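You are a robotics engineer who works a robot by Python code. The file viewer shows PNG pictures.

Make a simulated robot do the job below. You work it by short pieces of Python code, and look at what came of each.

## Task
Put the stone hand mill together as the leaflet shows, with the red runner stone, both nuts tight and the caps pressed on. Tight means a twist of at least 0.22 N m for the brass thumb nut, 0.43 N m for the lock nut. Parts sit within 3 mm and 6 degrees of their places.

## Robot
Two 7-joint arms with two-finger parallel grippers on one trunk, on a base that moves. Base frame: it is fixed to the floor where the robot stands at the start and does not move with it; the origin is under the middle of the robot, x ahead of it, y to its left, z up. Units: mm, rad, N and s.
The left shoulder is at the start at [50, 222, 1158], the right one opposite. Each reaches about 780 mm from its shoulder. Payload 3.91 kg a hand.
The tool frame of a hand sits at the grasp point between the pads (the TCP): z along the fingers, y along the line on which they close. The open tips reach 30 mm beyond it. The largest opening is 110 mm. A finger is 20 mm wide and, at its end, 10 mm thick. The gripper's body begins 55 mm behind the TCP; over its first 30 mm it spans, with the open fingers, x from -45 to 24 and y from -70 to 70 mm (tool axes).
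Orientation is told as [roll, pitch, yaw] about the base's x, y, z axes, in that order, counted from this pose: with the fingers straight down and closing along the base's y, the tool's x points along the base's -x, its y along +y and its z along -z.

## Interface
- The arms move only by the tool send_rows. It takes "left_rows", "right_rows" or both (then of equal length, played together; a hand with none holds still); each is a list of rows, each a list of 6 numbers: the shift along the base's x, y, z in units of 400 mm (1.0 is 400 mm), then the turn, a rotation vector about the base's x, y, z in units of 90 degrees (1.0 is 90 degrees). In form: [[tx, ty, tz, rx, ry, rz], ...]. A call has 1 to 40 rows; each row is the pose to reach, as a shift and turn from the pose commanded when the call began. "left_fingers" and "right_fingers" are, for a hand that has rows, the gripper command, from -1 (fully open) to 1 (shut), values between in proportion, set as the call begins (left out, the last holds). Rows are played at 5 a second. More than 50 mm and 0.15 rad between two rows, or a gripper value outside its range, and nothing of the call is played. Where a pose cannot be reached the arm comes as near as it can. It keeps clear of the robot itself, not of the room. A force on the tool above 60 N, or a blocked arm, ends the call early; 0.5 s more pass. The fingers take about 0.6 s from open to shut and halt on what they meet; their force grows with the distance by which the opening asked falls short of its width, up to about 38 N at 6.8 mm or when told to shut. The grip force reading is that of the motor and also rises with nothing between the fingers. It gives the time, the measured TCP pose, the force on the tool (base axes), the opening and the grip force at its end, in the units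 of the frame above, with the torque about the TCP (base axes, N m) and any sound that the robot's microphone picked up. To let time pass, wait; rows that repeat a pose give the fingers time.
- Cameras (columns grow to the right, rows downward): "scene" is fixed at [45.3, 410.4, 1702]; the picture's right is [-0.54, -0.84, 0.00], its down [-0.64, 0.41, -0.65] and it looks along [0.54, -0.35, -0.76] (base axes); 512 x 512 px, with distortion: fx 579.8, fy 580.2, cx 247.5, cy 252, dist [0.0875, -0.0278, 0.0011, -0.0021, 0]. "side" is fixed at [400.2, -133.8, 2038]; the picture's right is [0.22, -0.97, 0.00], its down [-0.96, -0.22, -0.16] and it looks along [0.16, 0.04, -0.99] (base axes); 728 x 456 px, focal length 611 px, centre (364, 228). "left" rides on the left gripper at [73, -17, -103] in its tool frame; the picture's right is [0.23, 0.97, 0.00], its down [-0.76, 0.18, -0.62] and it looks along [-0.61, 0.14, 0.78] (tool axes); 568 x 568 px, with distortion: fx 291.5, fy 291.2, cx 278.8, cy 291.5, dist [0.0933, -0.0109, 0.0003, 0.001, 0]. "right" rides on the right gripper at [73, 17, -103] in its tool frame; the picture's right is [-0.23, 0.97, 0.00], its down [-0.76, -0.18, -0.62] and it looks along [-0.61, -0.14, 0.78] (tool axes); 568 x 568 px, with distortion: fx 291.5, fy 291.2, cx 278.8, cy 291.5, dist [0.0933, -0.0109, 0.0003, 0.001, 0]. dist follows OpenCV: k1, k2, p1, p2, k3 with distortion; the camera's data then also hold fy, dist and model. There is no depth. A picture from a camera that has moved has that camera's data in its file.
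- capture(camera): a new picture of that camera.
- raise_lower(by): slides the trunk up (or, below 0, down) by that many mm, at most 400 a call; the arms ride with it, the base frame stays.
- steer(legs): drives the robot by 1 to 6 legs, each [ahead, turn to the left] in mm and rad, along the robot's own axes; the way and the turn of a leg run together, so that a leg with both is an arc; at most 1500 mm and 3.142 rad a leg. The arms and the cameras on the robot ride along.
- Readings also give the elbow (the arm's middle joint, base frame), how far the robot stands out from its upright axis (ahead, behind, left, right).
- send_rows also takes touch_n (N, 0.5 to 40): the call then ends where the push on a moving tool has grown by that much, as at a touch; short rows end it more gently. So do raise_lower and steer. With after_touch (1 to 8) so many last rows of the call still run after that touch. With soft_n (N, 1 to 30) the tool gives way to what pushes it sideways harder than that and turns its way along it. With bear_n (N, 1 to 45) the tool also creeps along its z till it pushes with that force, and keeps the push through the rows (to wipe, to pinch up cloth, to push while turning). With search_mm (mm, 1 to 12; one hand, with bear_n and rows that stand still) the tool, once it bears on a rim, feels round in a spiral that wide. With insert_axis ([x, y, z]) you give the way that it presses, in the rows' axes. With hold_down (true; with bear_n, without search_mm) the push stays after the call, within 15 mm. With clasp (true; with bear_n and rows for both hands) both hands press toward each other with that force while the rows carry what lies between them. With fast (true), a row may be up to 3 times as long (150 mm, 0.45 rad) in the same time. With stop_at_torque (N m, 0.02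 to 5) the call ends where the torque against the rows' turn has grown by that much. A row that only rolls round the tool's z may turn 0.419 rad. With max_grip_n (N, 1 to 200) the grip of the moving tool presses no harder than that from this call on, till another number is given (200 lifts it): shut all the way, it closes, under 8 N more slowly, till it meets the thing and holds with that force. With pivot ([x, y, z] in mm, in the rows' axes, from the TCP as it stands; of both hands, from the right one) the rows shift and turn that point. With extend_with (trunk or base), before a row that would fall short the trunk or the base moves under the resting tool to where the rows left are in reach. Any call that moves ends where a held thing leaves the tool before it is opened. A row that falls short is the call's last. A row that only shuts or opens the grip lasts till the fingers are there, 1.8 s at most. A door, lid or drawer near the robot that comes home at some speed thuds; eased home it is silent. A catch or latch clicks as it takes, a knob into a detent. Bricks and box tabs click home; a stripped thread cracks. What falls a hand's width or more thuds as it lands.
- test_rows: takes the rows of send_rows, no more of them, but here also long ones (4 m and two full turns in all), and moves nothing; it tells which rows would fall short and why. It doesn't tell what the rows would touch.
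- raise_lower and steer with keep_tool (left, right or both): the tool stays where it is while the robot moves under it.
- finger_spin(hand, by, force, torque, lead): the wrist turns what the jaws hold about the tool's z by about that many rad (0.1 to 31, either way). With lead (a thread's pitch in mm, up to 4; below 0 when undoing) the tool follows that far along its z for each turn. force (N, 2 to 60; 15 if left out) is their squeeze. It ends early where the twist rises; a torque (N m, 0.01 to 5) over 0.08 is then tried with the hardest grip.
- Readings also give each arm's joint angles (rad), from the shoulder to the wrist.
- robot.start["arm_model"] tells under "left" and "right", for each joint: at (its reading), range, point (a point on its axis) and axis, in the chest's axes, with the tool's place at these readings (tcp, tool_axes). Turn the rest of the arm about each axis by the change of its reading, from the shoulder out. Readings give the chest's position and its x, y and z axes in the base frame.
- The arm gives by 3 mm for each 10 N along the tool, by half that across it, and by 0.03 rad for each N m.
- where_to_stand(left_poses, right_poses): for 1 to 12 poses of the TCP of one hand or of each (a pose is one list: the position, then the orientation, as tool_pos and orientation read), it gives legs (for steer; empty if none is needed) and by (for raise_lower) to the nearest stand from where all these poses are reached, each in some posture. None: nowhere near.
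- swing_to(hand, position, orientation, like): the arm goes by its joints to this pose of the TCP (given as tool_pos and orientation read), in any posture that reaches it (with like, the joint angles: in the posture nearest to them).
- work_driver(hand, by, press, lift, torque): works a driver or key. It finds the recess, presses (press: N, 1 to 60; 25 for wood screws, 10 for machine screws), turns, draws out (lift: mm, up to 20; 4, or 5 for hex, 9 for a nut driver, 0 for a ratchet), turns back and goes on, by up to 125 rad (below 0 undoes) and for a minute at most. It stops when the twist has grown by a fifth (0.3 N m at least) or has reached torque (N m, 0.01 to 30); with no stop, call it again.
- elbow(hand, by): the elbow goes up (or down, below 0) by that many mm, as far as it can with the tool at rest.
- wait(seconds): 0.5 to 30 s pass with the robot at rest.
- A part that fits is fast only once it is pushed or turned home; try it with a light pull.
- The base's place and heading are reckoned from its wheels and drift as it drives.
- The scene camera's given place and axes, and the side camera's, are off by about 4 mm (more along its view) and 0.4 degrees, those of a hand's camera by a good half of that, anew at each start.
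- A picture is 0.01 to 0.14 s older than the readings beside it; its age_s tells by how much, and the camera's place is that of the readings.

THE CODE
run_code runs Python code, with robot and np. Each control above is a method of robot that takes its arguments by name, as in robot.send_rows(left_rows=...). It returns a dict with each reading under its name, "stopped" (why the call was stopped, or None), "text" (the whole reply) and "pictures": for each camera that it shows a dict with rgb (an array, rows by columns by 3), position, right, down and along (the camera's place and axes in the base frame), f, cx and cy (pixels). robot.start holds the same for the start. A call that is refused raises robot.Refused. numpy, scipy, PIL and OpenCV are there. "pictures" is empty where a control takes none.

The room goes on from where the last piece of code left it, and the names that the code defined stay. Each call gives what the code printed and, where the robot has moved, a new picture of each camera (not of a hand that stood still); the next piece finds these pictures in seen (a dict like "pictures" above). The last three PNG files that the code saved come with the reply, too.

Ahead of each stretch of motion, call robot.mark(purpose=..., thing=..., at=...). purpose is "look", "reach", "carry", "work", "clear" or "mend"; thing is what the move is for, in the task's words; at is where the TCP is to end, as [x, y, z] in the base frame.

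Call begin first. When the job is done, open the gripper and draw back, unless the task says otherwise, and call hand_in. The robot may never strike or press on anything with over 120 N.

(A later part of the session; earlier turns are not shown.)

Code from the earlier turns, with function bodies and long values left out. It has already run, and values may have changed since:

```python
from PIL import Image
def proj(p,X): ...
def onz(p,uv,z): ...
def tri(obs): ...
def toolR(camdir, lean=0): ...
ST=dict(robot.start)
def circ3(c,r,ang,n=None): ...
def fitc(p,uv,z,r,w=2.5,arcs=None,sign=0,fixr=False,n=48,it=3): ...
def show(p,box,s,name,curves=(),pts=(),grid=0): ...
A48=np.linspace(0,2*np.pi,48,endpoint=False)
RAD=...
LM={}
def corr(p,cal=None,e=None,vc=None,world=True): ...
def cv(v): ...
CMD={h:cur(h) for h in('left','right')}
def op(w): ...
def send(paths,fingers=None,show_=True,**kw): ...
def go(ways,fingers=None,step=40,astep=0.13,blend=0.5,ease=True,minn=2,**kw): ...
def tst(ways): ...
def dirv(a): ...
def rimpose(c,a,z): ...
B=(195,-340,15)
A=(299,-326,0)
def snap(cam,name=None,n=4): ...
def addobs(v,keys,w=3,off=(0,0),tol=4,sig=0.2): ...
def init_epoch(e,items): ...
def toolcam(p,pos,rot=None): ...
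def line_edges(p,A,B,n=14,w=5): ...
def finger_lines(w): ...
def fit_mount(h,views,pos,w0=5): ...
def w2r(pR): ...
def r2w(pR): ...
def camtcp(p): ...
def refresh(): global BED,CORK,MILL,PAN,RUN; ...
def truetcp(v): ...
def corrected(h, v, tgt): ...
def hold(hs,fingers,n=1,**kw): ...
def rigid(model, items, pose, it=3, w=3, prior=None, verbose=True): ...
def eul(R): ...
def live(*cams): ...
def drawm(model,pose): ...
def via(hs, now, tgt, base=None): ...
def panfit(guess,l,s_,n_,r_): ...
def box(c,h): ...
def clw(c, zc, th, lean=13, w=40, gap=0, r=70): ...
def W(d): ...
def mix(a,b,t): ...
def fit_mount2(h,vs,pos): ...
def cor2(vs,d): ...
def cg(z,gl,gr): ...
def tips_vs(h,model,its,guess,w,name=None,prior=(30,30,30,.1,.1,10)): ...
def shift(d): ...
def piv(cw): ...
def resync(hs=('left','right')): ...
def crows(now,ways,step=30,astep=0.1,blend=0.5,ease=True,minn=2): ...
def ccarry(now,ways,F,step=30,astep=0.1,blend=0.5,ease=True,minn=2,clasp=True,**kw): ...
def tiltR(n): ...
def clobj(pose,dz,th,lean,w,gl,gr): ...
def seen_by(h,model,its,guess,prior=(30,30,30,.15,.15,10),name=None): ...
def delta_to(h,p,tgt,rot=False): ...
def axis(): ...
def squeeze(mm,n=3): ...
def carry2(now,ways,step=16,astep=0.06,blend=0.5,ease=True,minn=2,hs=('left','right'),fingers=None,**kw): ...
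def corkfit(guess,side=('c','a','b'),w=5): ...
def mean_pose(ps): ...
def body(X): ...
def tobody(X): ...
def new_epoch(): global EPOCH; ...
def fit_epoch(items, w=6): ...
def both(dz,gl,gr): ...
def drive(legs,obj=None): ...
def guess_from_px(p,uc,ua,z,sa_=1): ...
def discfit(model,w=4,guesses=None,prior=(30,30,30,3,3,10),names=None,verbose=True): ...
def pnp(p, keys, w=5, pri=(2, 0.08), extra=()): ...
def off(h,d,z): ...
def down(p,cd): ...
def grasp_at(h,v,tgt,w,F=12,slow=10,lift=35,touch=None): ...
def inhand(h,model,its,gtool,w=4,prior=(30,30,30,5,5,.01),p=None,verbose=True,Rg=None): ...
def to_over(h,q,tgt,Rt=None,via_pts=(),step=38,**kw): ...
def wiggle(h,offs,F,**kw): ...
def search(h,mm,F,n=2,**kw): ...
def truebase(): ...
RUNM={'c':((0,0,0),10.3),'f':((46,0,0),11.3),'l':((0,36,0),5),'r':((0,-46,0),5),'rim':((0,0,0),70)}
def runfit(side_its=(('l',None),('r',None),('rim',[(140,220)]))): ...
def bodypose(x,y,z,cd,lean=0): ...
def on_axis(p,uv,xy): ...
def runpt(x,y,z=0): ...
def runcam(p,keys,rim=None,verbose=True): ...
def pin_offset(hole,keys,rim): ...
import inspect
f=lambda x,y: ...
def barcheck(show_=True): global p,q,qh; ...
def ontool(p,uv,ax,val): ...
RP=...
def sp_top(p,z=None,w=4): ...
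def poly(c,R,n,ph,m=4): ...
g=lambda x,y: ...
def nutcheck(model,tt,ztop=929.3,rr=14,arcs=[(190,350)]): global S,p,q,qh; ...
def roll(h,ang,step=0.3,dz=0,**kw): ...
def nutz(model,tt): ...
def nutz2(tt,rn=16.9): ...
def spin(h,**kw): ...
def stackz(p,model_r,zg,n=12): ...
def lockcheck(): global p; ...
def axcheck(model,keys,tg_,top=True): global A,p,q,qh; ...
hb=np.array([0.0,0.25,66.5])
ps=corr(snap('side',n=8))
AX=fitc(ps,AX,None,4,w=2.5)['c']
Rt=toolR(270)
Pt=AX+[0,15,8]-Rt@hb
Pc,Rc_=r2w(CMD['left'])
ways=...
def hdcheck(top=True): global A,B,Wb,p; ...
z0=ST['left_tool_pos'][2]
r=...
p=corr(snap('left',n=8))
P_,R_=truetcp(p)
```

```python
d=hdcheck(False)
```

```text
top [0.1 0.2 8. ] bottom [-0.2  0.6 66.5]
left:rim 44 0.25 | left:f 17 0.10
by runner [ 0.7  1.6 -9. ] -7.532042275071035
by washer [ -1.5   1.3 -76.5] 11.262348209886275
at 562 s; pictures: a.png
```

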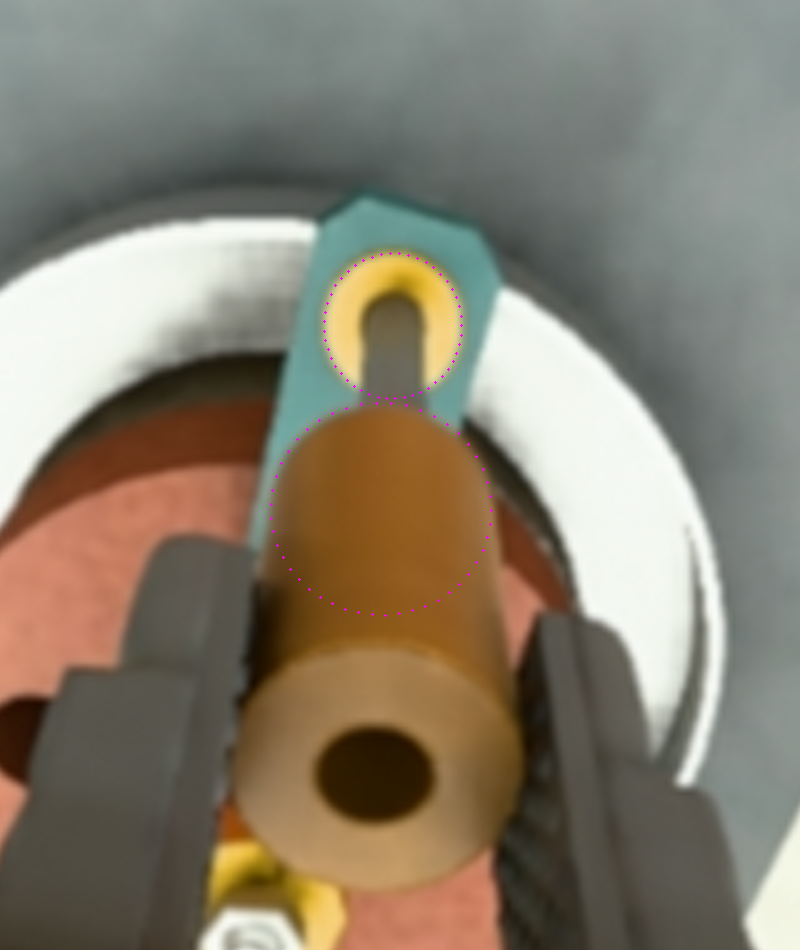

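```python
P_,R_=truetcp(p);B=P_+R_@hb
for dz in(0,-1,-2):
    c=onz(p,proj(p,Wb['c']),B[2]+dz-67.5);w_=fitc(p,c,None,11,w=3,arcs=[(150,390)]);print(dz,w_['c']-B,w_['r'])
```

```text
0 [ -0.9  -1.4 -67.5] 10.852761758986647
-1 [ -1.   -1.1 -68.5] 10.898022211484149
-2 [ -1.1  -0.8 -69.5] 10.94328280562875
at 562 s; pictures: none, as the robot has not moved
```

```python
z0=ST['left_tool_pos'][2]
r=wiggle('left',[(-0.4,-0.6),(-0.8,-1.2),(-1.1,-1.8),(-1.1,-1.8),(-1.1,-1.8)],3)
print(z0-r['left_tool_pos'][2])
p=corr(snap('left',n=8));P_,R_=truetcp(p);print(P_);show(p,(200,130,360,320),5,'a.png',[circ3(P_+R_@hb,13.6,A48)])
```

```text
t 563.6 stopped: None
  left [580.8, -247.8, 1046.0] [0.001, 0.001, 1.569] F [-1.0, 0.1, 0.2] T [0.02, -0.01, -0.02] open 27.0 22.8 q [1.618, -0.037, -1.447, 1.489, -1.532, 1.696, -0.106]
  left_mean force : [0.06, 0.49, -0.14]
  right_mean force : [-0.03, -0.2, 0.37]
  left joints allow a turn about the tool's z of : [2.793, -3.142]
4.7000000000000455
[ 566.3 -250.1 1044. ]
at 564 s; pictures: scene, left, side, a.png
```

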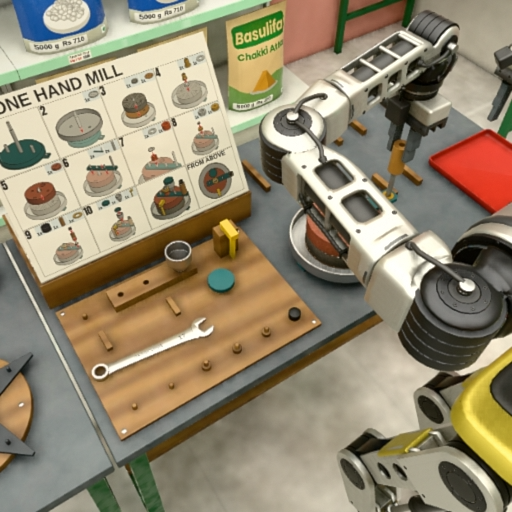

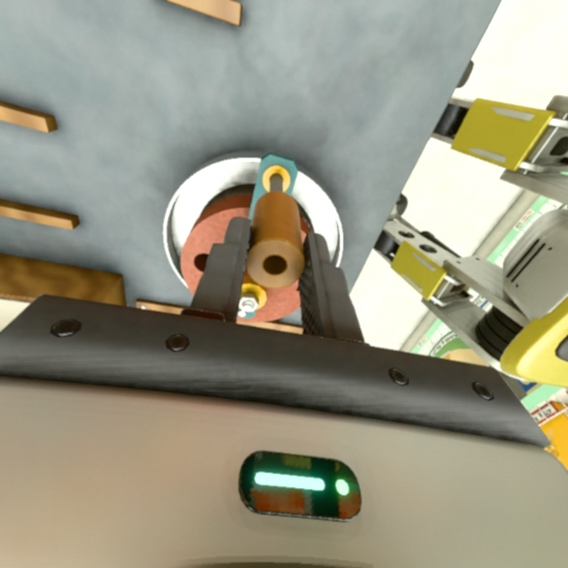

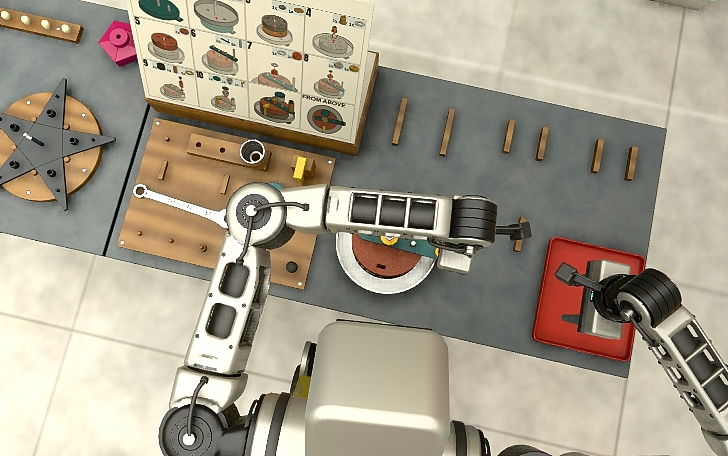

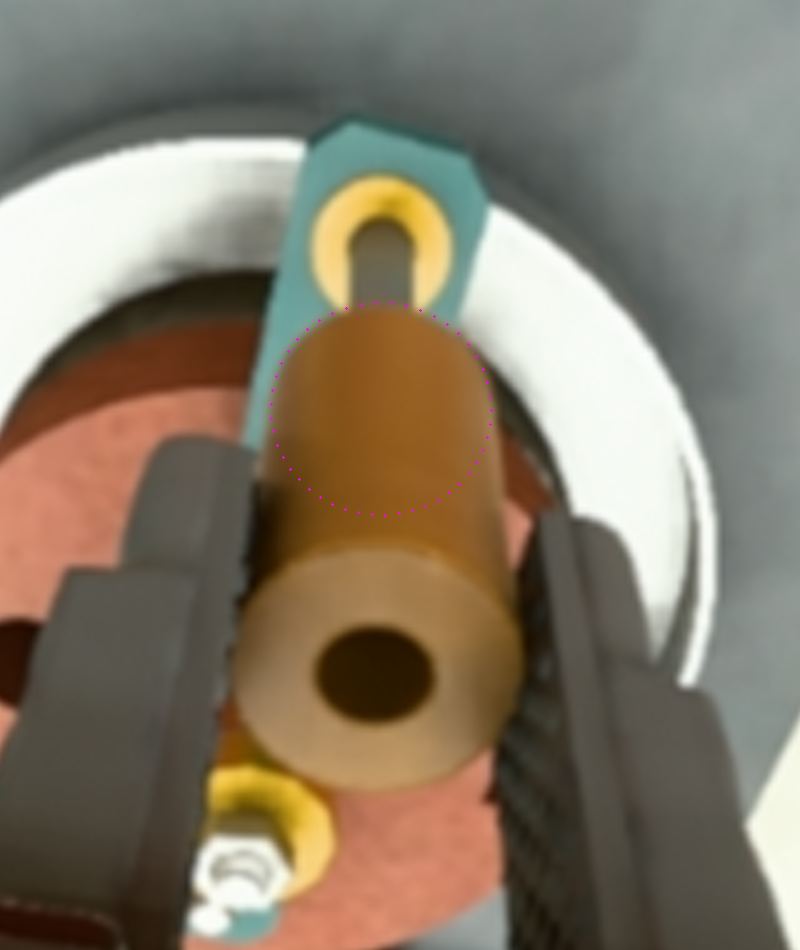

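```python
z0=ST['left_tool_pos'][2]
r=go([shift({'left':(0,0.2,-68)})],step=5,blend=0.1,ease=False,touch_n=8)
print(z0-r['left_tool_pos'][2])
p=corr(snap('left',n=8));P_,R_=truetcp(p);print(P_);show(p,(200,150,360,330),5,'a.png',[circ3(P_+R_@hb,13.6,A48)])
```

```text
t 566.8 stopped: None
  left [580.6, -247.4, 980.7] [-0.001, 0.0, 1.569] F [0.3, 0.0, 7.7] T [0.12, 0.01, 0.03] open 27.0 22.0 q [1.515, -0.028, -1.545, 1.508, -1.628, 1.593, -0.103]
  left joints allow a turn about the tool's z of : [2.793, -3.142]
65.29999999999995
[ 565.9 -249.4  982.7]
at 567 s; pictures: scene, left, side, a.png
```

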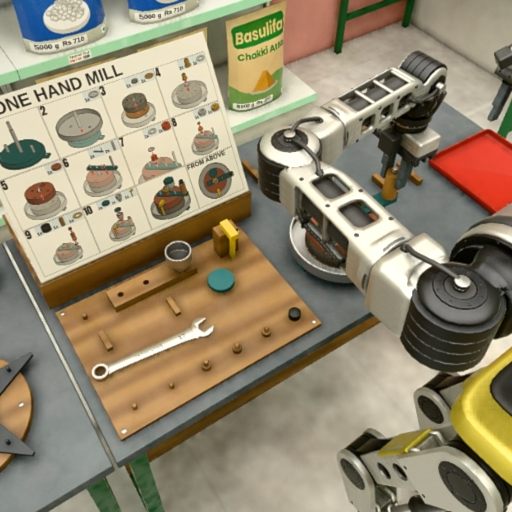

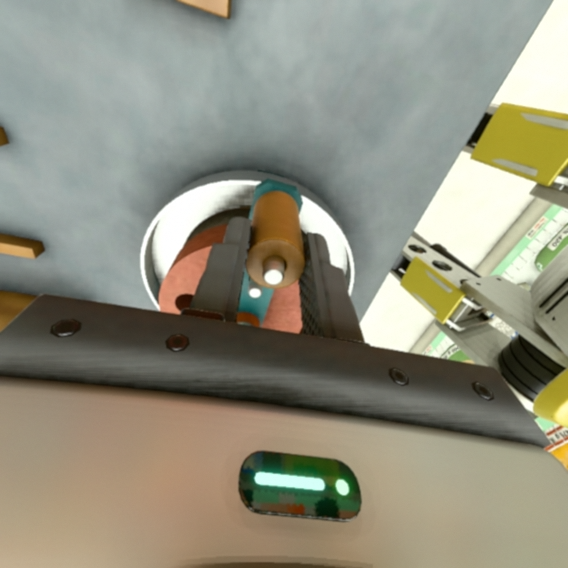

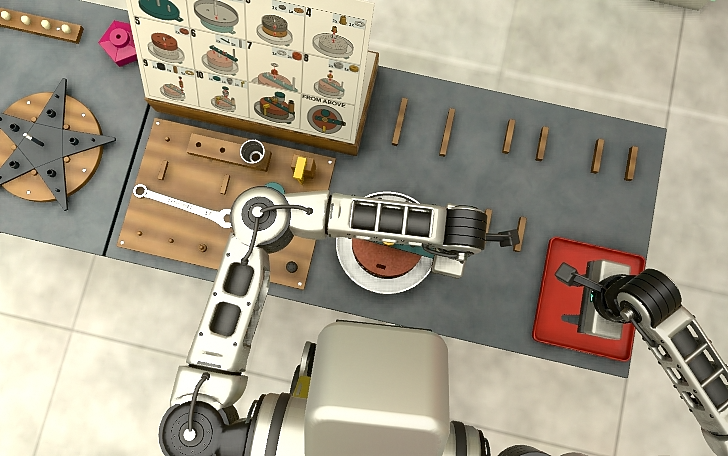

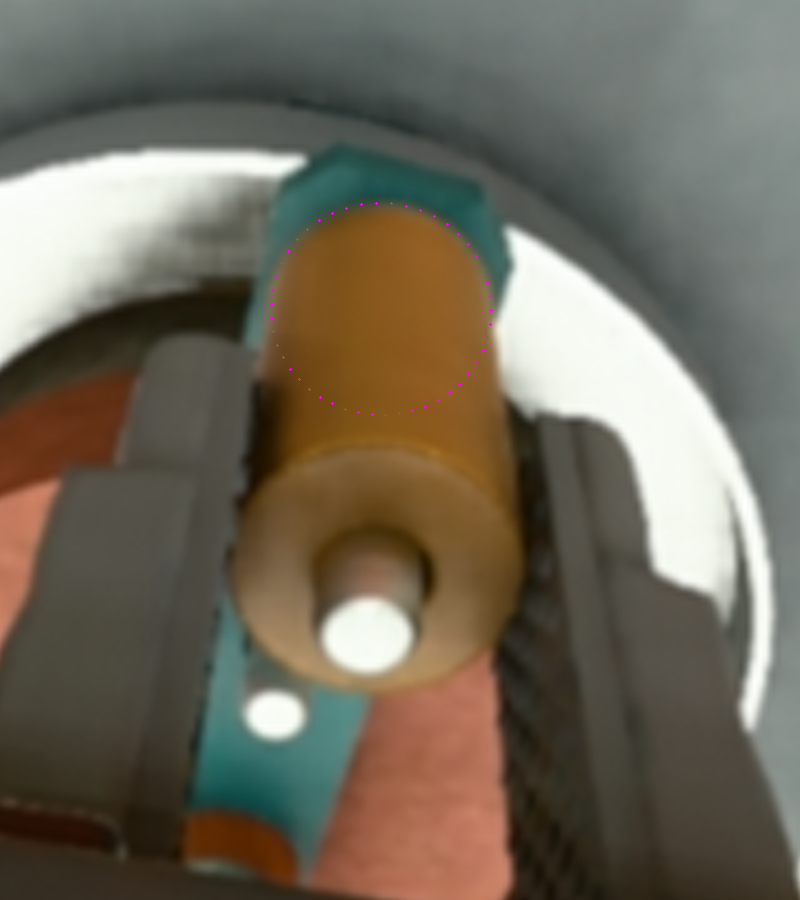

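```python
ims=[]
for v,keys in[('bwB',['lid','board_scr']),('hxA',['hexnut','brasswash','lid','board_scr']),('thA',['thumb','hexnut','brasswash','lid','board_scr'])]:
    pv=pnp(cv(v),keys);u=proj(pv,np.array([482,26,836.]));globals()['P_'+v]=pv
    ims.append(show(pv,(u[0]-50,u[1]-50,u[0]+50,u[1]+50),4,None,grid=20));print(v,u,pv['position'])
Image.fromarray(np.hstack([np.clip((im/255.)**0.6*255,0,255).astype(np.uint8) for im in ims])).save('a.png')
```

```text
pnp ['lid', 'board_scr'] [0.04, 0.37, 1.5, 0.0, -0.0, -0.09] res 0.0
bwB [300.1 104.6] [493.2  12.3 970.9]
pnp ['hexnut', 'brasswash', 'lid', 'board_scr'] [-0.7, 0.09, -0.23, 0.01, -0.12, 0.07] res 0.195
hxA [358.2 233.5] [567.2 -11.5 989.8]
pnp ['thumb', 'hexnut', 'brasswash', 'lid', 'board_scr'] [0.29, -0.57, 1.1, -0.02, -0.05, -0.05] res 0.405
thA [439.9  93.1] [554.   28.3 995.9]
at 567 s; pictures: a.png
```

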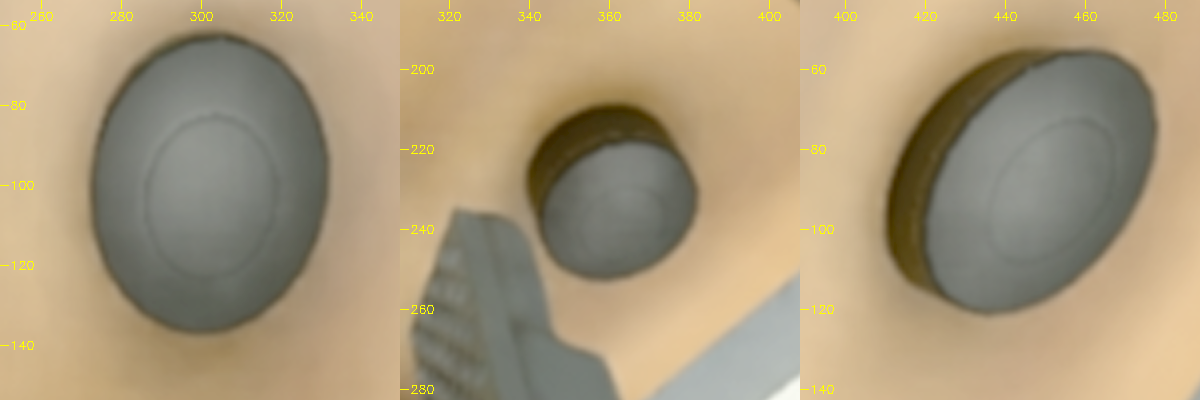

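```python
V=[P_bwB,P_hxA,P_thA]
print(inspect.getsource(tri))
print(tri(list(zip(V,[(302.7,102.5),(363.5,238.5),(452,90)]))))
print(tri(list(zip(V,[(302.3,99.5),(362.5,235.3),(449,88.5)]))))
for z in(839,840,841,842):
    print(z,[ (a['c'][:2].round(1).tolist(),round(a['r'],2)) for a in [fitc(pv,np.array([479.7,26,z]),None,12,w=3,sign=0,arcs=arcs) for pv,arcs in zip(V,[None,[(60,230)],[(90,270)]])]])
ims=[]
C=np.array([479.7,26.0,840.3])
for pv in V:
    u=proj(pv,np.array([482,26,836.]));ims.append(show(pv,(u[0]-50,u[1]-50,u[0]+50,u[1]+50),4,None,[circ3(C,12,A48),circ3(C+[0,0,2.5],6.5,A48),circ3(np.array([*C[:2],828.5]),12,A48)]))
Image.fromarray(np.hstack([np.clip((im/255.)**0.6*255,0,255).astype(np.uint8) for im in ims])).save('a.png')
```

```text
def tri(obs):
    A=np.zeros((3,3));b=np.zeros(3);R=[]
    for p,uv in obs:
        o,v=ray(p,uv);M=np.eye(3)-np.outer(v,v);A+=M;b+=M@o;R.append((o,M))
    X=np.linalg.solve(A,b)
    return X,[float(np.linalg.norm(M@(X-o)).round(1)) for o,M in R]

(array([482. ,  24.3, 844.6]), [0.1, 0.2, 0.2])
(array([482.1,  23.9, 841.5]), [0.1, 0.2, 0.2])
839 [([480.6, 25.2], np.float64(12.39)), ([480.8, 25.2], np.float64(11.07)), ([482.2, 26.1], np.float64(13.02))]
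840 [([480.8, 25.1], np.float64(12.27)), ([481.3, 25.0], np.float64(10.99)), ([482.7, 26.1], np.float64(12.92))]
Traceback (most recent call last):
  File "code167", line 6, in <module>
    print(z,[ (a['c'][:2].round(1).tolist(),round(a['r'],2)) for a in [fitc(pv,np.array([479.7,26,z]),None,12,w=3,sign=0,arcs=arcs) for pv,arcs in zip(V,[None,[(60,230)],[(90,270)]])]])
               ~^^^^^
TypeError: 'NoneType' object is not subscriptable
at 567 s; pictures: none, as the robot has not moved
```

```python
C=np.array([482.05,24.1,841.5])
print([ (a['c'][:2].round(1).tolist(),round(a['r'],2)) for a in [fitc(pv,C,None,12,w=2,sign=0,arcs=arcs) for pv,arcs in zip(V,[None,[(60,230)],[(90,270)]])] if a])
ims=[]
for pv in V:
    u=proj(pv,np.array([482,26,836.]));ims.append(show(pv,(u[0]-50,u[1]-50,u[0]+50,u[1]+50),4,None,[circ3(C,12,A48),circ3(C+[0,0,3.1],6.6,A48),circ3(np.array([*C[:2],828.5]),12,A48)]))
Image.fromarray(np.hstack([np.clip((im/255.)**0.6*255,0,255).astype(np.uint8) for im in ims])).save('a.png')
```

```text
[([482.1, 24.7], np.float64(11.0)), ([482.2, 24.6], np.float64(10.88)), ([482.0, 24.6], np.float64(10.93))]
at 567 s; pictures: a.png
```

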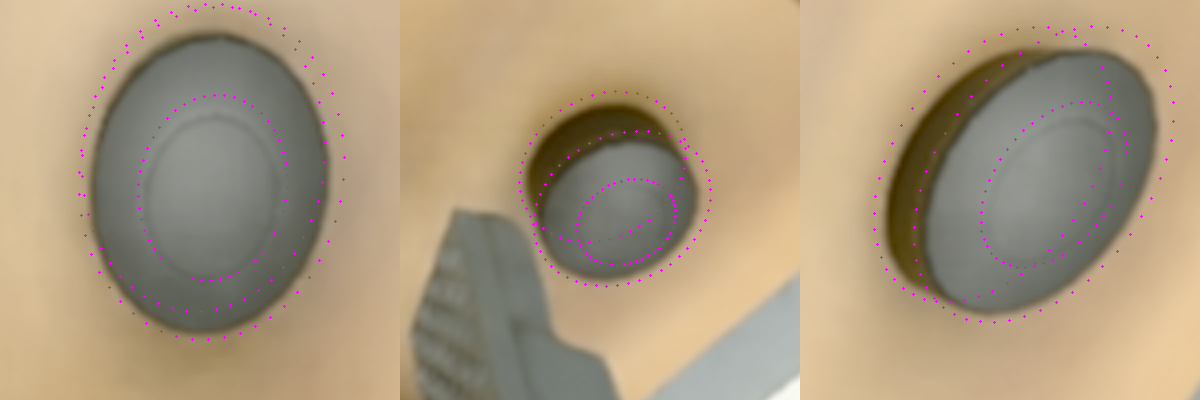

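```python
CP=np.array([482.1,24.6,841.5]);LM['cap']=CP.copy();RAD['cap']=11
P0,R0c=r2w(CMD['left'])
robot.mark(purpose='clear',thing='wooden handle',at=list(CMD['left'][0]+[0,0,48]))
hold(['left'],{'left':op(37)},show_=False)
ways=[W({'left':(P0+[0,0,52],R0c)}),W({'left':down([520,-90,1015],270)}),W({'left':down(CP+[0,-3,105],270)}),W({'left':down(CP+[0,0,20+25],270)})]
print(tst(ways+[W({'left':down(CP+[0,0,20],270)})]))
robot.mark(purpose='reach',thing='black cap',at=list(ways[-1]['left'][0]))
r=go(ways,step=42,blend=0.3)
p=corr(snap('left','cpA',n=8));pp=pnp(p,['cap','lid','board_scr']);P_,R_=truetcp(pp)
a=fitc(pp,CP,None,11,w=3);print(P_,a['c'],a['r'],R_.T@(CP-P_))
show(pp,(200,150,360,310),5,'a.png',[circ3(CP,11,A48),circ3(CP-[0,0,13],11,A48)])
```

```text
every row is in reach
t 570.6 stopped: None
  left [497.0, 28.3, 885.6] [0.001, 0.0, 1.569] F [0.7, -0.1, 0.6] T [-0.01, 0.01, -0.02] open 37.0 0.1 q [1.241, 0.979, -1.634, 2.267, -1.929, 1.435, -0.321]
  left joints allow a turn about the tool's z of : [2.793, -3.316]
pnp ['cap', 'lid', 'board_scr'] [0.3, -0.0, -0.17, 0.01, 0.01, -0.13] res 0.255
[480.9  26.2 886.4] [482.   24.7 841.5] 10.685802865876624 [ 1.5 -1.2 44.9]
at 571 s; pictures: scene, left, side, a.png
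```

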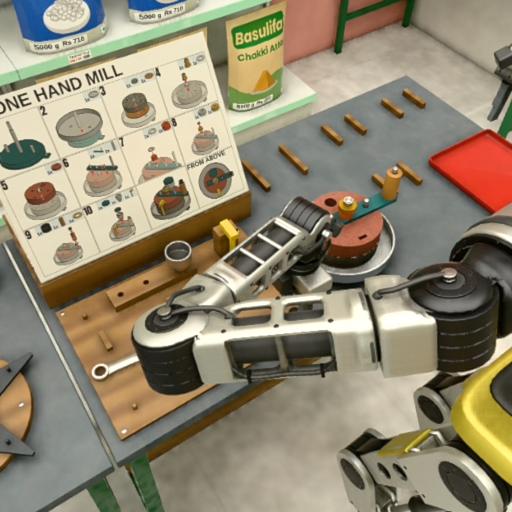

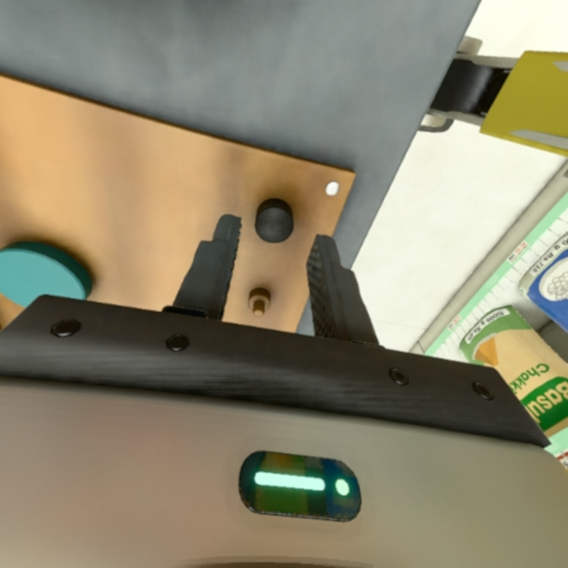

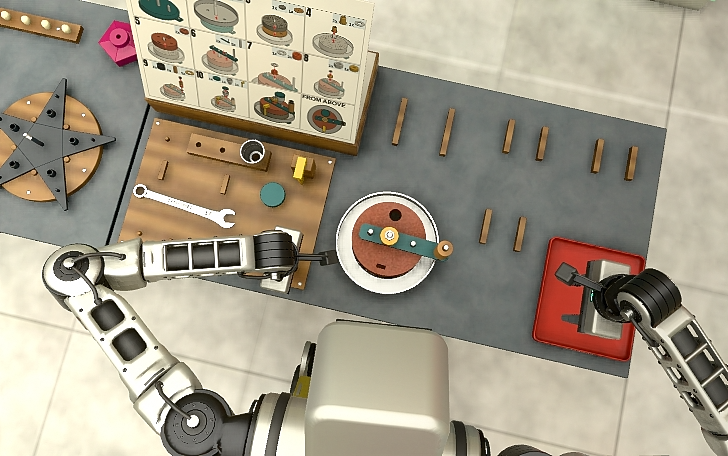

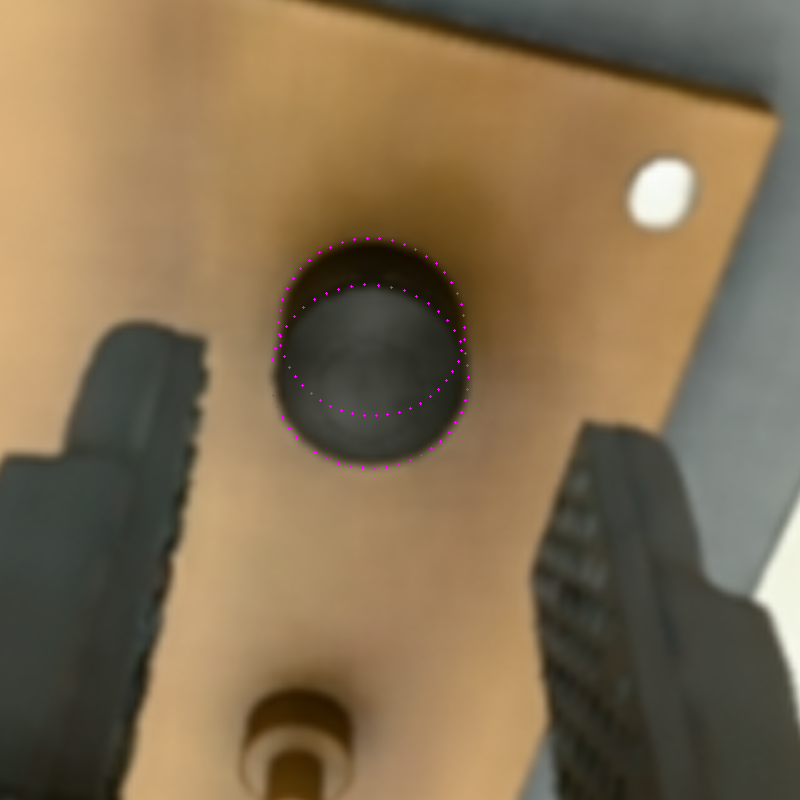

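```python
Rg=toolR(270);tg=(CP-Rg@np.array([0.5,0.35,20.0]),Rg)
robot.mark(purpose='reach',thing='black cap',at=list(w2r(tg)[0]))
r=grasp_at('left',pp,tg,37,F=38)
p=corr(snap('left','cpB',n=10));pp=pnp(p,['lid','board_scr']);P_,R_=truetcp(pp)
a=fitc(pp,CP,None,10.9,w=3,arcs=[(30,150)],fixr=True);b=fitc(pp,CP-[0,0,13],None,10.9,w=3,arcs=[(210,330)],fixr=True);print(P_,R_.T@(a['c']-P_),R_.T@(b['c']-P_))
im=show(pp,(230,200,330,300),8,None,[circ3(a['c'],10.9,A48),circ3(b['c'],10.9,A48)]);Image.fromarray(np.clip((im/255.)**0.6*255,0,255).astype(np.uint8)).save('a.png')
ps=corr(snap('side',n=8));a_=fitc(ps,AX,None,4,w=2);h_=fitc(ps,AX-[0,0,8.5],None,13.7,w=2.5);print(a_['c'],h_['c'],h_['r'])
```

```text
t 572.3 stopped: None
  left [499.2, 27.9, 859.9] [0.001, 0.001, 1.569] F [0.6, 0.7, 0.0] T [0.0, 0.01, 0.01] open 21.1 38.2 q [1.215, 0.956, -1.686, 2.22, -1.984, 1.379, -0.323]
  left_mean force : [0.31, 0.29, -0.26]
  right_mean force : [0.02, 0.29, 0.22]
  left joints allow a turn about the tool's z of : [2.793, -3.491]
pnp ['lid', 'board_scr'] [0.63, 0.57, -0.34, 0.0, -0.0, -0.04] res 0.0
[483.3  25.3 861.9] [ 0.3  0.3 20.4] [-0.1  0.3 33.4]
[ 565.6 -248.4  981.4] [ 564.9 -248.1  972.9] 13.61638286116331
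at 572 s; pictures: scene, left, side, a.png
```

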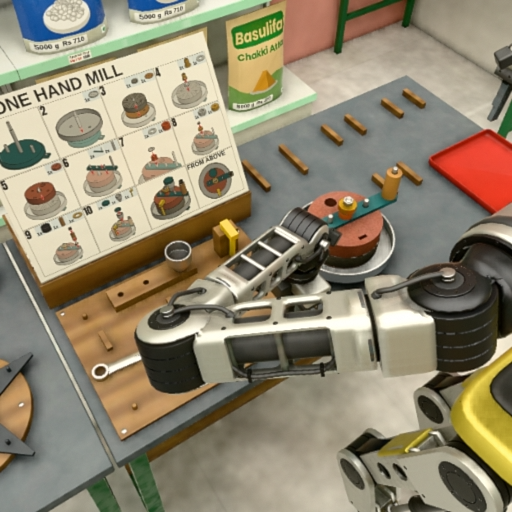

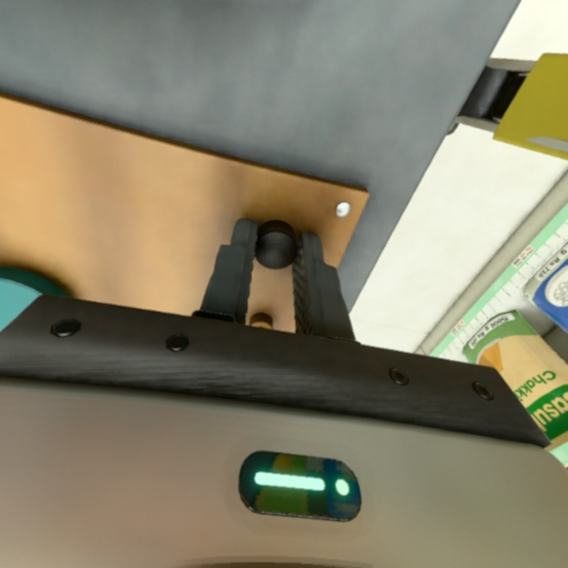

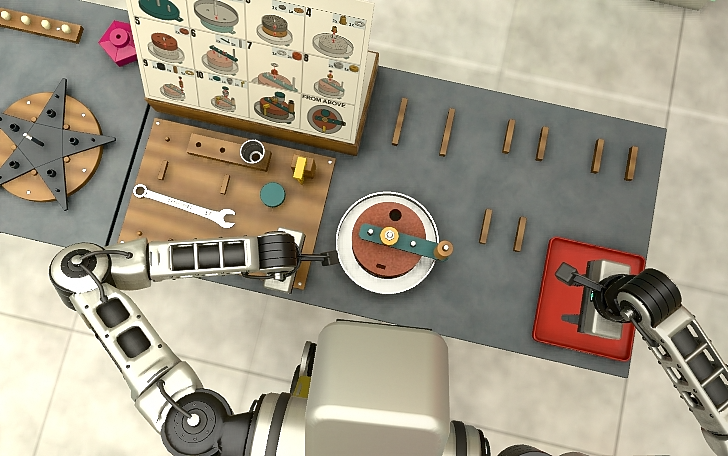

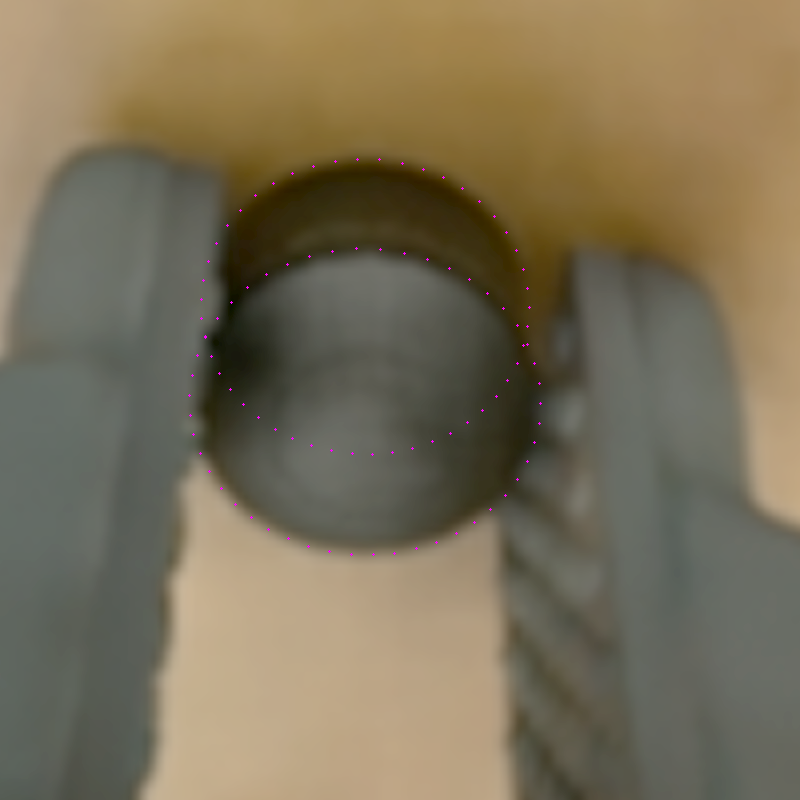

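```python
cb=np.array([0.1,0.3,33.4]);AX=a_['c']
Rt=toolR(270);Pt=AX+[0,12,9]-Rt@cb
Pc,Rc_=r2w(CMD['left'])
ways=[W({'left':(Pc+[0,0,40],Rc_)}),W({'left':(np.array([520,-90,1020.]),Rt)}),W({'left':(Pt+[-6,32,8],Rt)}),W({'left':(Pt,Rt)})]
robot.mark(purpose='carry',thing='black cap',at=list(ways[-1]['left'][0]+[0,-12,-9]))
r=go(ways,step=36,blend=0.4)
p=corr(snap('left','cpC',n=10));P_,R_=truetcp(p);B=P_+R_@cb
q=rigid(RUNM,[(p,'rim',[(180,360)],0),(p,'f',None,0)],RP,w=5,it=4,prior=[30,30,1,.02,.02,10]);dz=q[0][2]-RP[0][2];print(dz)
A=AX+[0,0,dz];a=fitc(p,A,None,4,w=5);h=fitc(p,a['c']-[0,0,8.5],None,13.6,w=3,arcs=[(170,370)]);print('axle',a['c']-B,a['r'],'handle',h['c']-B,h['r'])
show(p,(220,160,340,290),6,'a.png',[circ3(a['c'],4,A48),circ3(h['c'],h['r'],A48),circ3(B,10.9,A48)])
```

```text
t 575.2 stopped: None
  left [581.0, -234.0, 1022.7] [0.001, 0.0, 1.569] F [0.5, 0.8, -1.0] T [0.0, -0.01, 0.0] open 21.1 37.7 q [1.567, 0.009, -1.471, 1.545, -1.576, 1.67, -0.103]
  left joints allow a turn about the tool's z of : [2.793, -3.142]
left:rim 41 0.12 | left:f 32 0.05
-0.40388053997526185
axle [ -0.5 -10.8  -8.3] 3.970531876895969 handle [ -0.7 -10.6 -16.8] 14.02745093391158
at 575 s; pictures: scene, left, side, a.png
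```

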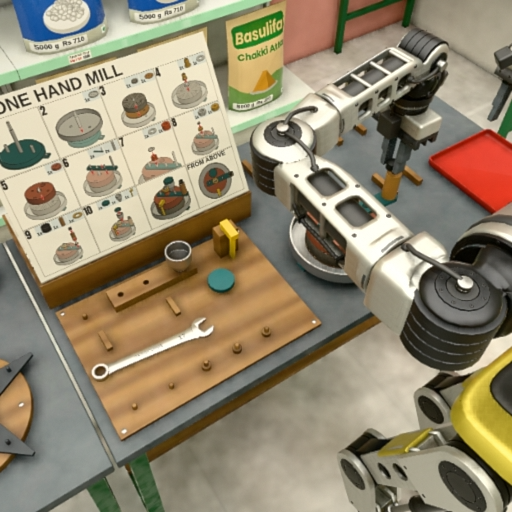

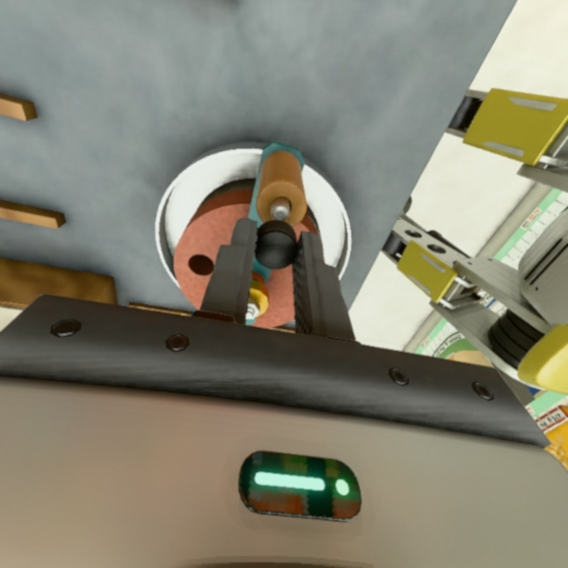

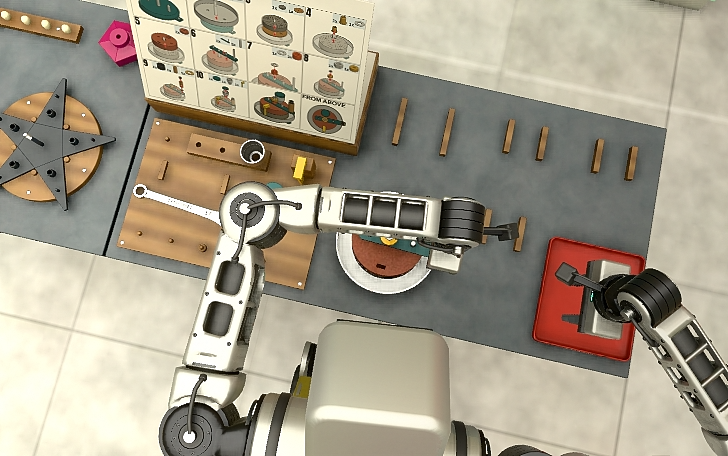

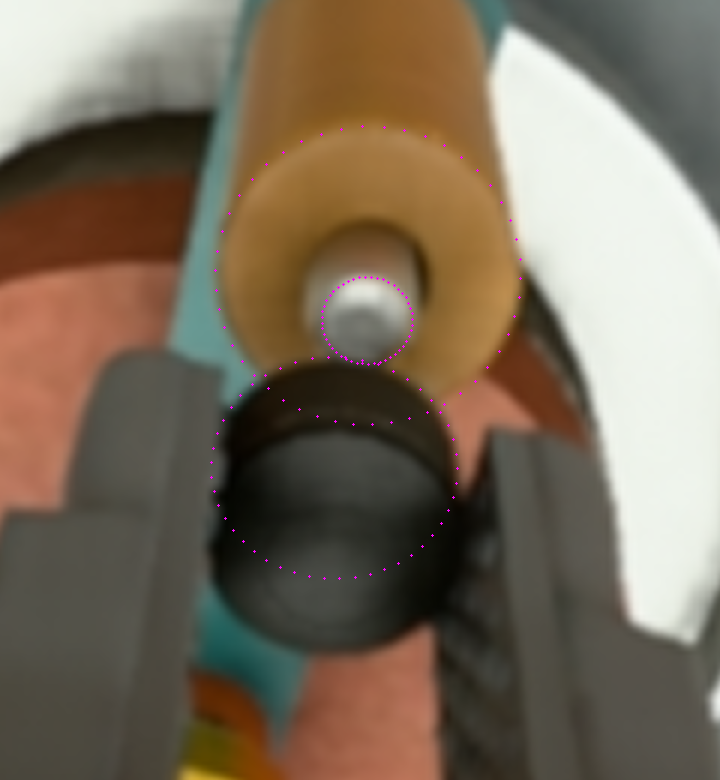

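```python
r=go([shift({'left':(-0.3,-10.4,-5.6)})],step=8,show_=False)
def capcheck(dzs):
    global p
    p=corr(snap('left',n=10));P_,R_=truetcp(p);B=P_+R_@cb
    for dz in dzs:
        h=fitc(p,B+[0,0,dz-8.5],None,14.0,w=3,arcs=[(200,340)],fixr=True);print(dz,'axle est',h['c']-B+[0.2,-0.2,8.5])
    q=rigid(RUNM,[(p,'rim',[(180,360)],0),(p,'f',None,0)],RP,w=5,it=4,prior=[30,30,1,.02,.02,10]);print('by runner dz',AX[2]+q[0][2]-RP[0][2]-B[2])
    show(p,(220,160,340,290),6,'a.png',[circ3(h['c'],h['r'],A48),circ3(B,10.9,A48)])
capcheck([-3.5,-2.5])
```

```text
-3.5 axle est [ 0.1  0.  -3.5]
-2.5 axle est [ 0.2 -0.5 -2.5]
left:rim 49 0.50 | left:f 28 0.08
by runner dz -13.034639192550912
at 576 s; pictures: scene, left, side, a.png
```

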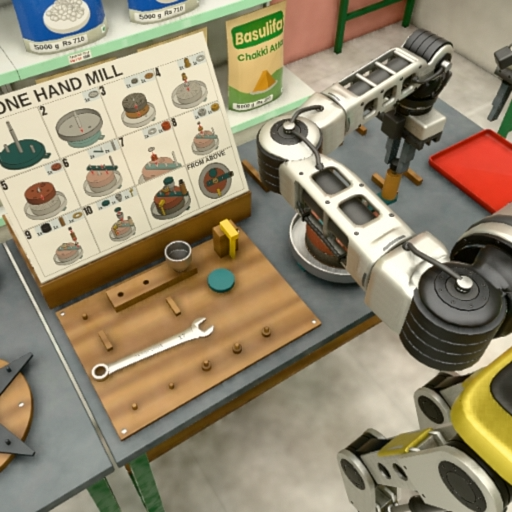

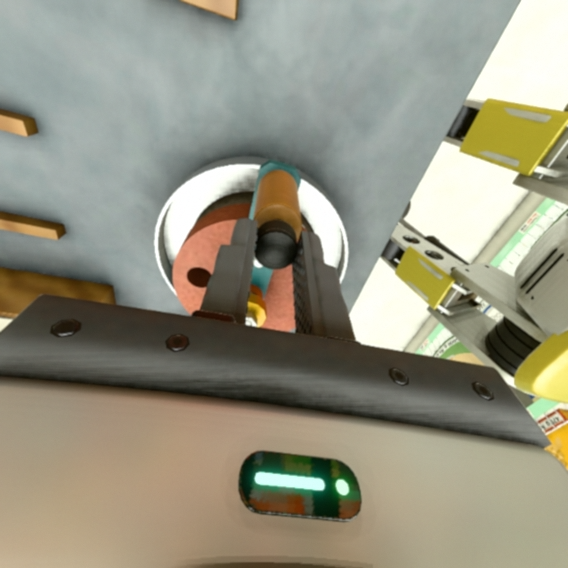

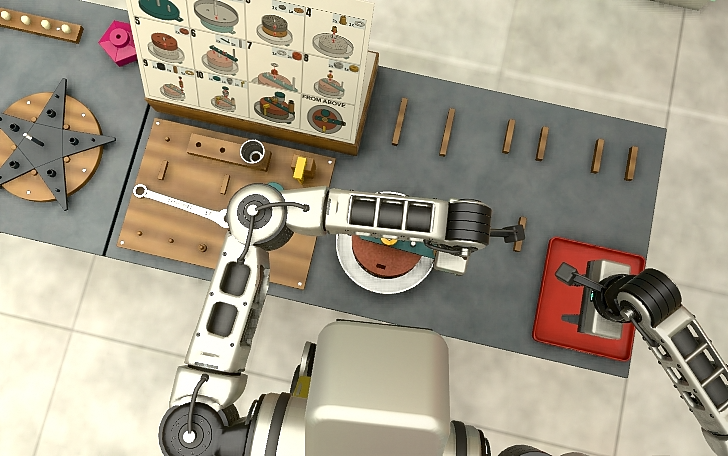

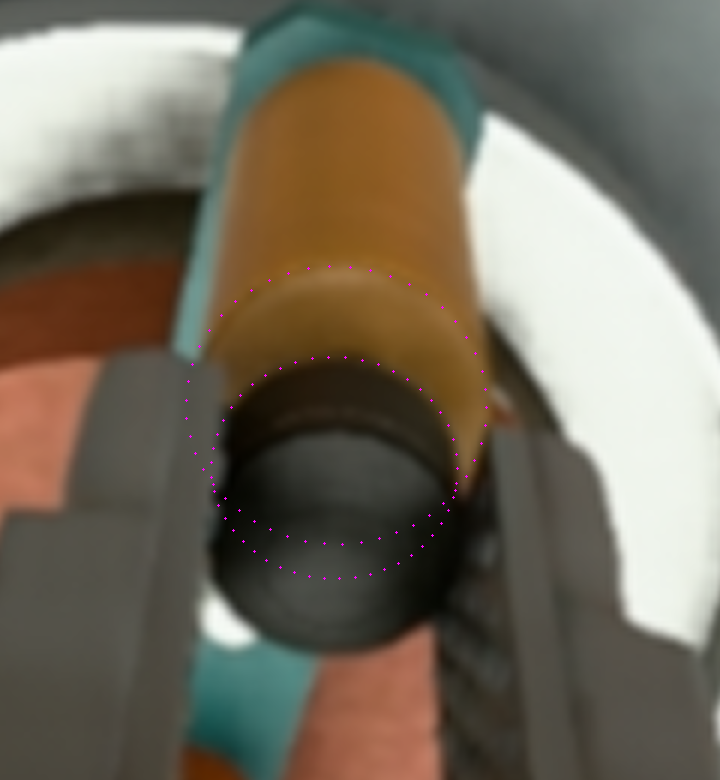

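```python
def zrel():
    p=corr(snap('left',n=10));P_,R_=truetcp(p);B=P_+R_@cb
    return p,B
z0=ST['left_tool_pos'][2]
r=go([shift({'left':(0.1,-0.3,-1)}),shift({'left':(0.1,-0.3,-14)})],step=2,blend=0.1,ease=False,touch_n=4)
print(z0-r['left_tool_pos'][2],[l for l in r['text'].split('\n') if 'sound' in l])
p,B=zrel();print(B)
show(p,(220,160,340,290),6,'a.png',[circ3(B+[0,0,z],14,A48) for z in(-2,-8.5)]+[circ3(B,10.9,A48)])
```

```text
t 578.3 stopped: stopped in row 8 (left hand): the force on the tool changed by as much as was asked; the commanded pose now lies on the row's line, as far along as the tool got
  left [581.8, -245.0, 1006.7] [0.003, 0.004, 1.57] F [-0.6, -3.2, 1.3] T [-0.07, 0.06, -0.01] open 21.1 38.1 q [1.543, -0.023, -1.496, 1.511, -1.602, 1.641, -0.106]
  left joints allow a turn about the tool's z of : [2.793, -3.142]
  stopped in row 8 (left hand) : the force on the tool changed by as much as was asked; the commanded pose now lies on the row's line, as far along as the tool got
11.399999999999977 []
[ 566.7 -248.5  973. ]
at 578 s; pictures: scene, left, side, a.png
```

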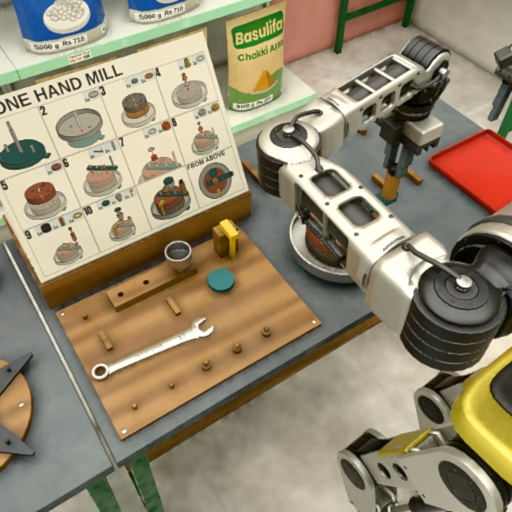

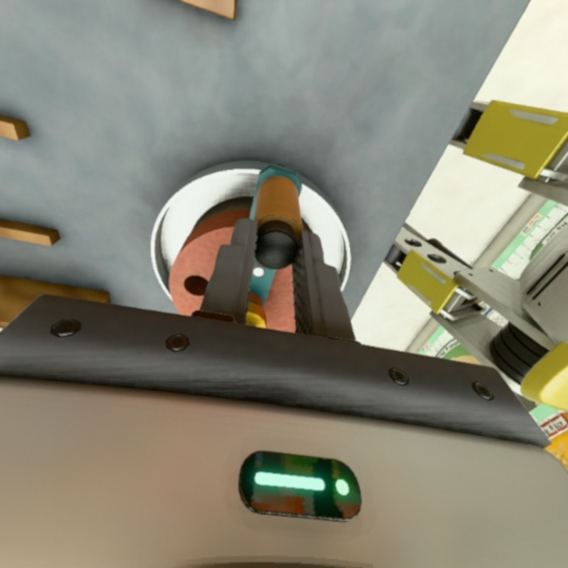

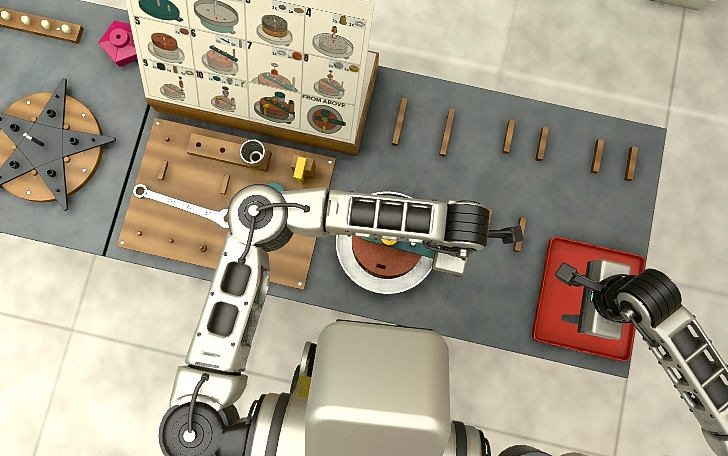

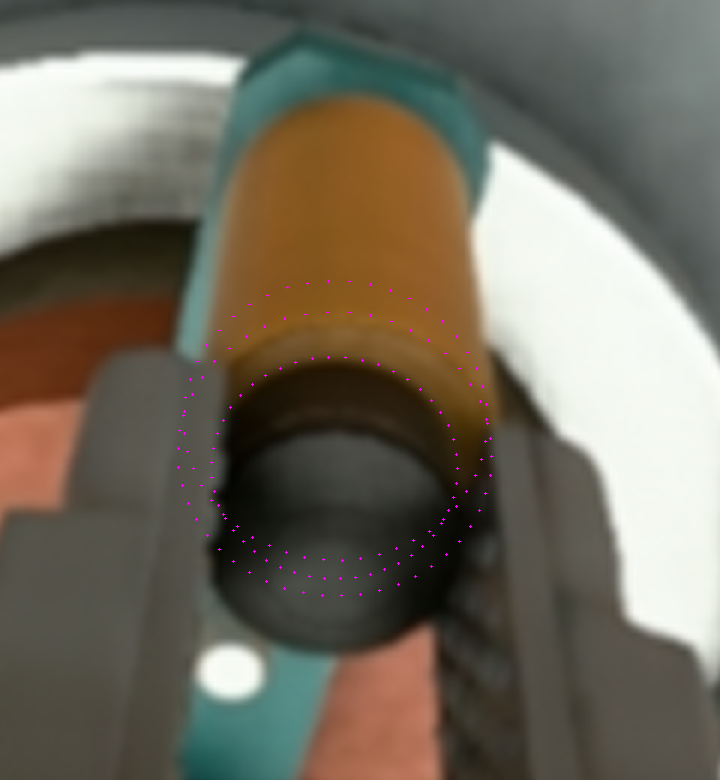

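```python
robot.mark(purpose='work',thing='black cap',at=list(CMD['left'][0]-[0,0,2]))
z0=ST['left_tool_pos'][2]
r=wiggle('left',[(-0.1,-0.7)]*8,25)
print(z0-r['left_tool_pos'][2]);print(r['text'])
p,B=zrel();print(B)
show(p,(220,160,340,290),6,'a.png',[circ3(B+[0,0,z],14,A48) for z in(-2,)]+[circ3(B,10.9,A48)])
```

```text
t 580.1 stopped: None
  left [581.2, -245.1, 1004.6] [-0.005, 0.01, 1.57] F [0.0, -0.3, 25.0] T [0.01, 0.03, 0.0] open 21.1 38.0 q [1.539, -0.023, -1.499, 1.513, -1.609, 1.634, -0.105]
  left_mean force : [-0.21, -0.8, 23.06]
  right_mean force : [-0.18, 0.06, 0.03]
  left joints allow a turn about the tool's z of : [2.793, -3.142]
  heard : snap
2.1000000000000227
t: 580.1
left_tool_pos: [581.2, -245.1, 1004.6]
left_orientation: [-0.005, 0.01, 1.57]
left_ft_force: [0.0, -0.3, 25.0]
left_mean force: [-0.21, -0.8, 23.06]
left_ft_torque: [0.01, 0.03, 0.0]
left_opening: 21.1
left_gripper_force: 38.0
left_joint angles: [1.539, -0.023, -1.499, 1.513, -1.609, 1.634, -0.105]
left_elbow: [530.8, 40.4, 1173.2]
right_tool_pos: [534.4, -466.8, 1039.1]
right_orientation: [0.001, 0.146, -1.549]
right_ft_force: [0.1, -0.1, 0.4]
right_mean force: [-0.18, 0.06, 0.03]
right_ft_torque: [0.01, 0.01, 0.0]
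right_opening: 49.6
right_gripper_force: 0.0
right_joint angles: [1.506, 1.489, -1.333, 2.232, -1.367, 1.607, -0.764]
right_elbow: [328.8, -687.6, 1185.7]
left joints allow a turn about the tool's z of: [2.793, -3.142]
trunk travel left (down, up): [-424.0, 58.0]
robot x, y, heading: [195.3, -177.4, 0.064]
stands out: [435.0, 293.0, 293.0, 580.0]
chest position: [197.3, -178.4, 1182.3]
chest axes: [[0.9978, 0.066, 0.0016], [-0.066, 0.9978, -0.0003], [-0.0016, 0.0002, 1.0]]
heard: snap
[ 565.6 -249.8  972.9]
at 580 s; pictures: scene, side, a.png
```

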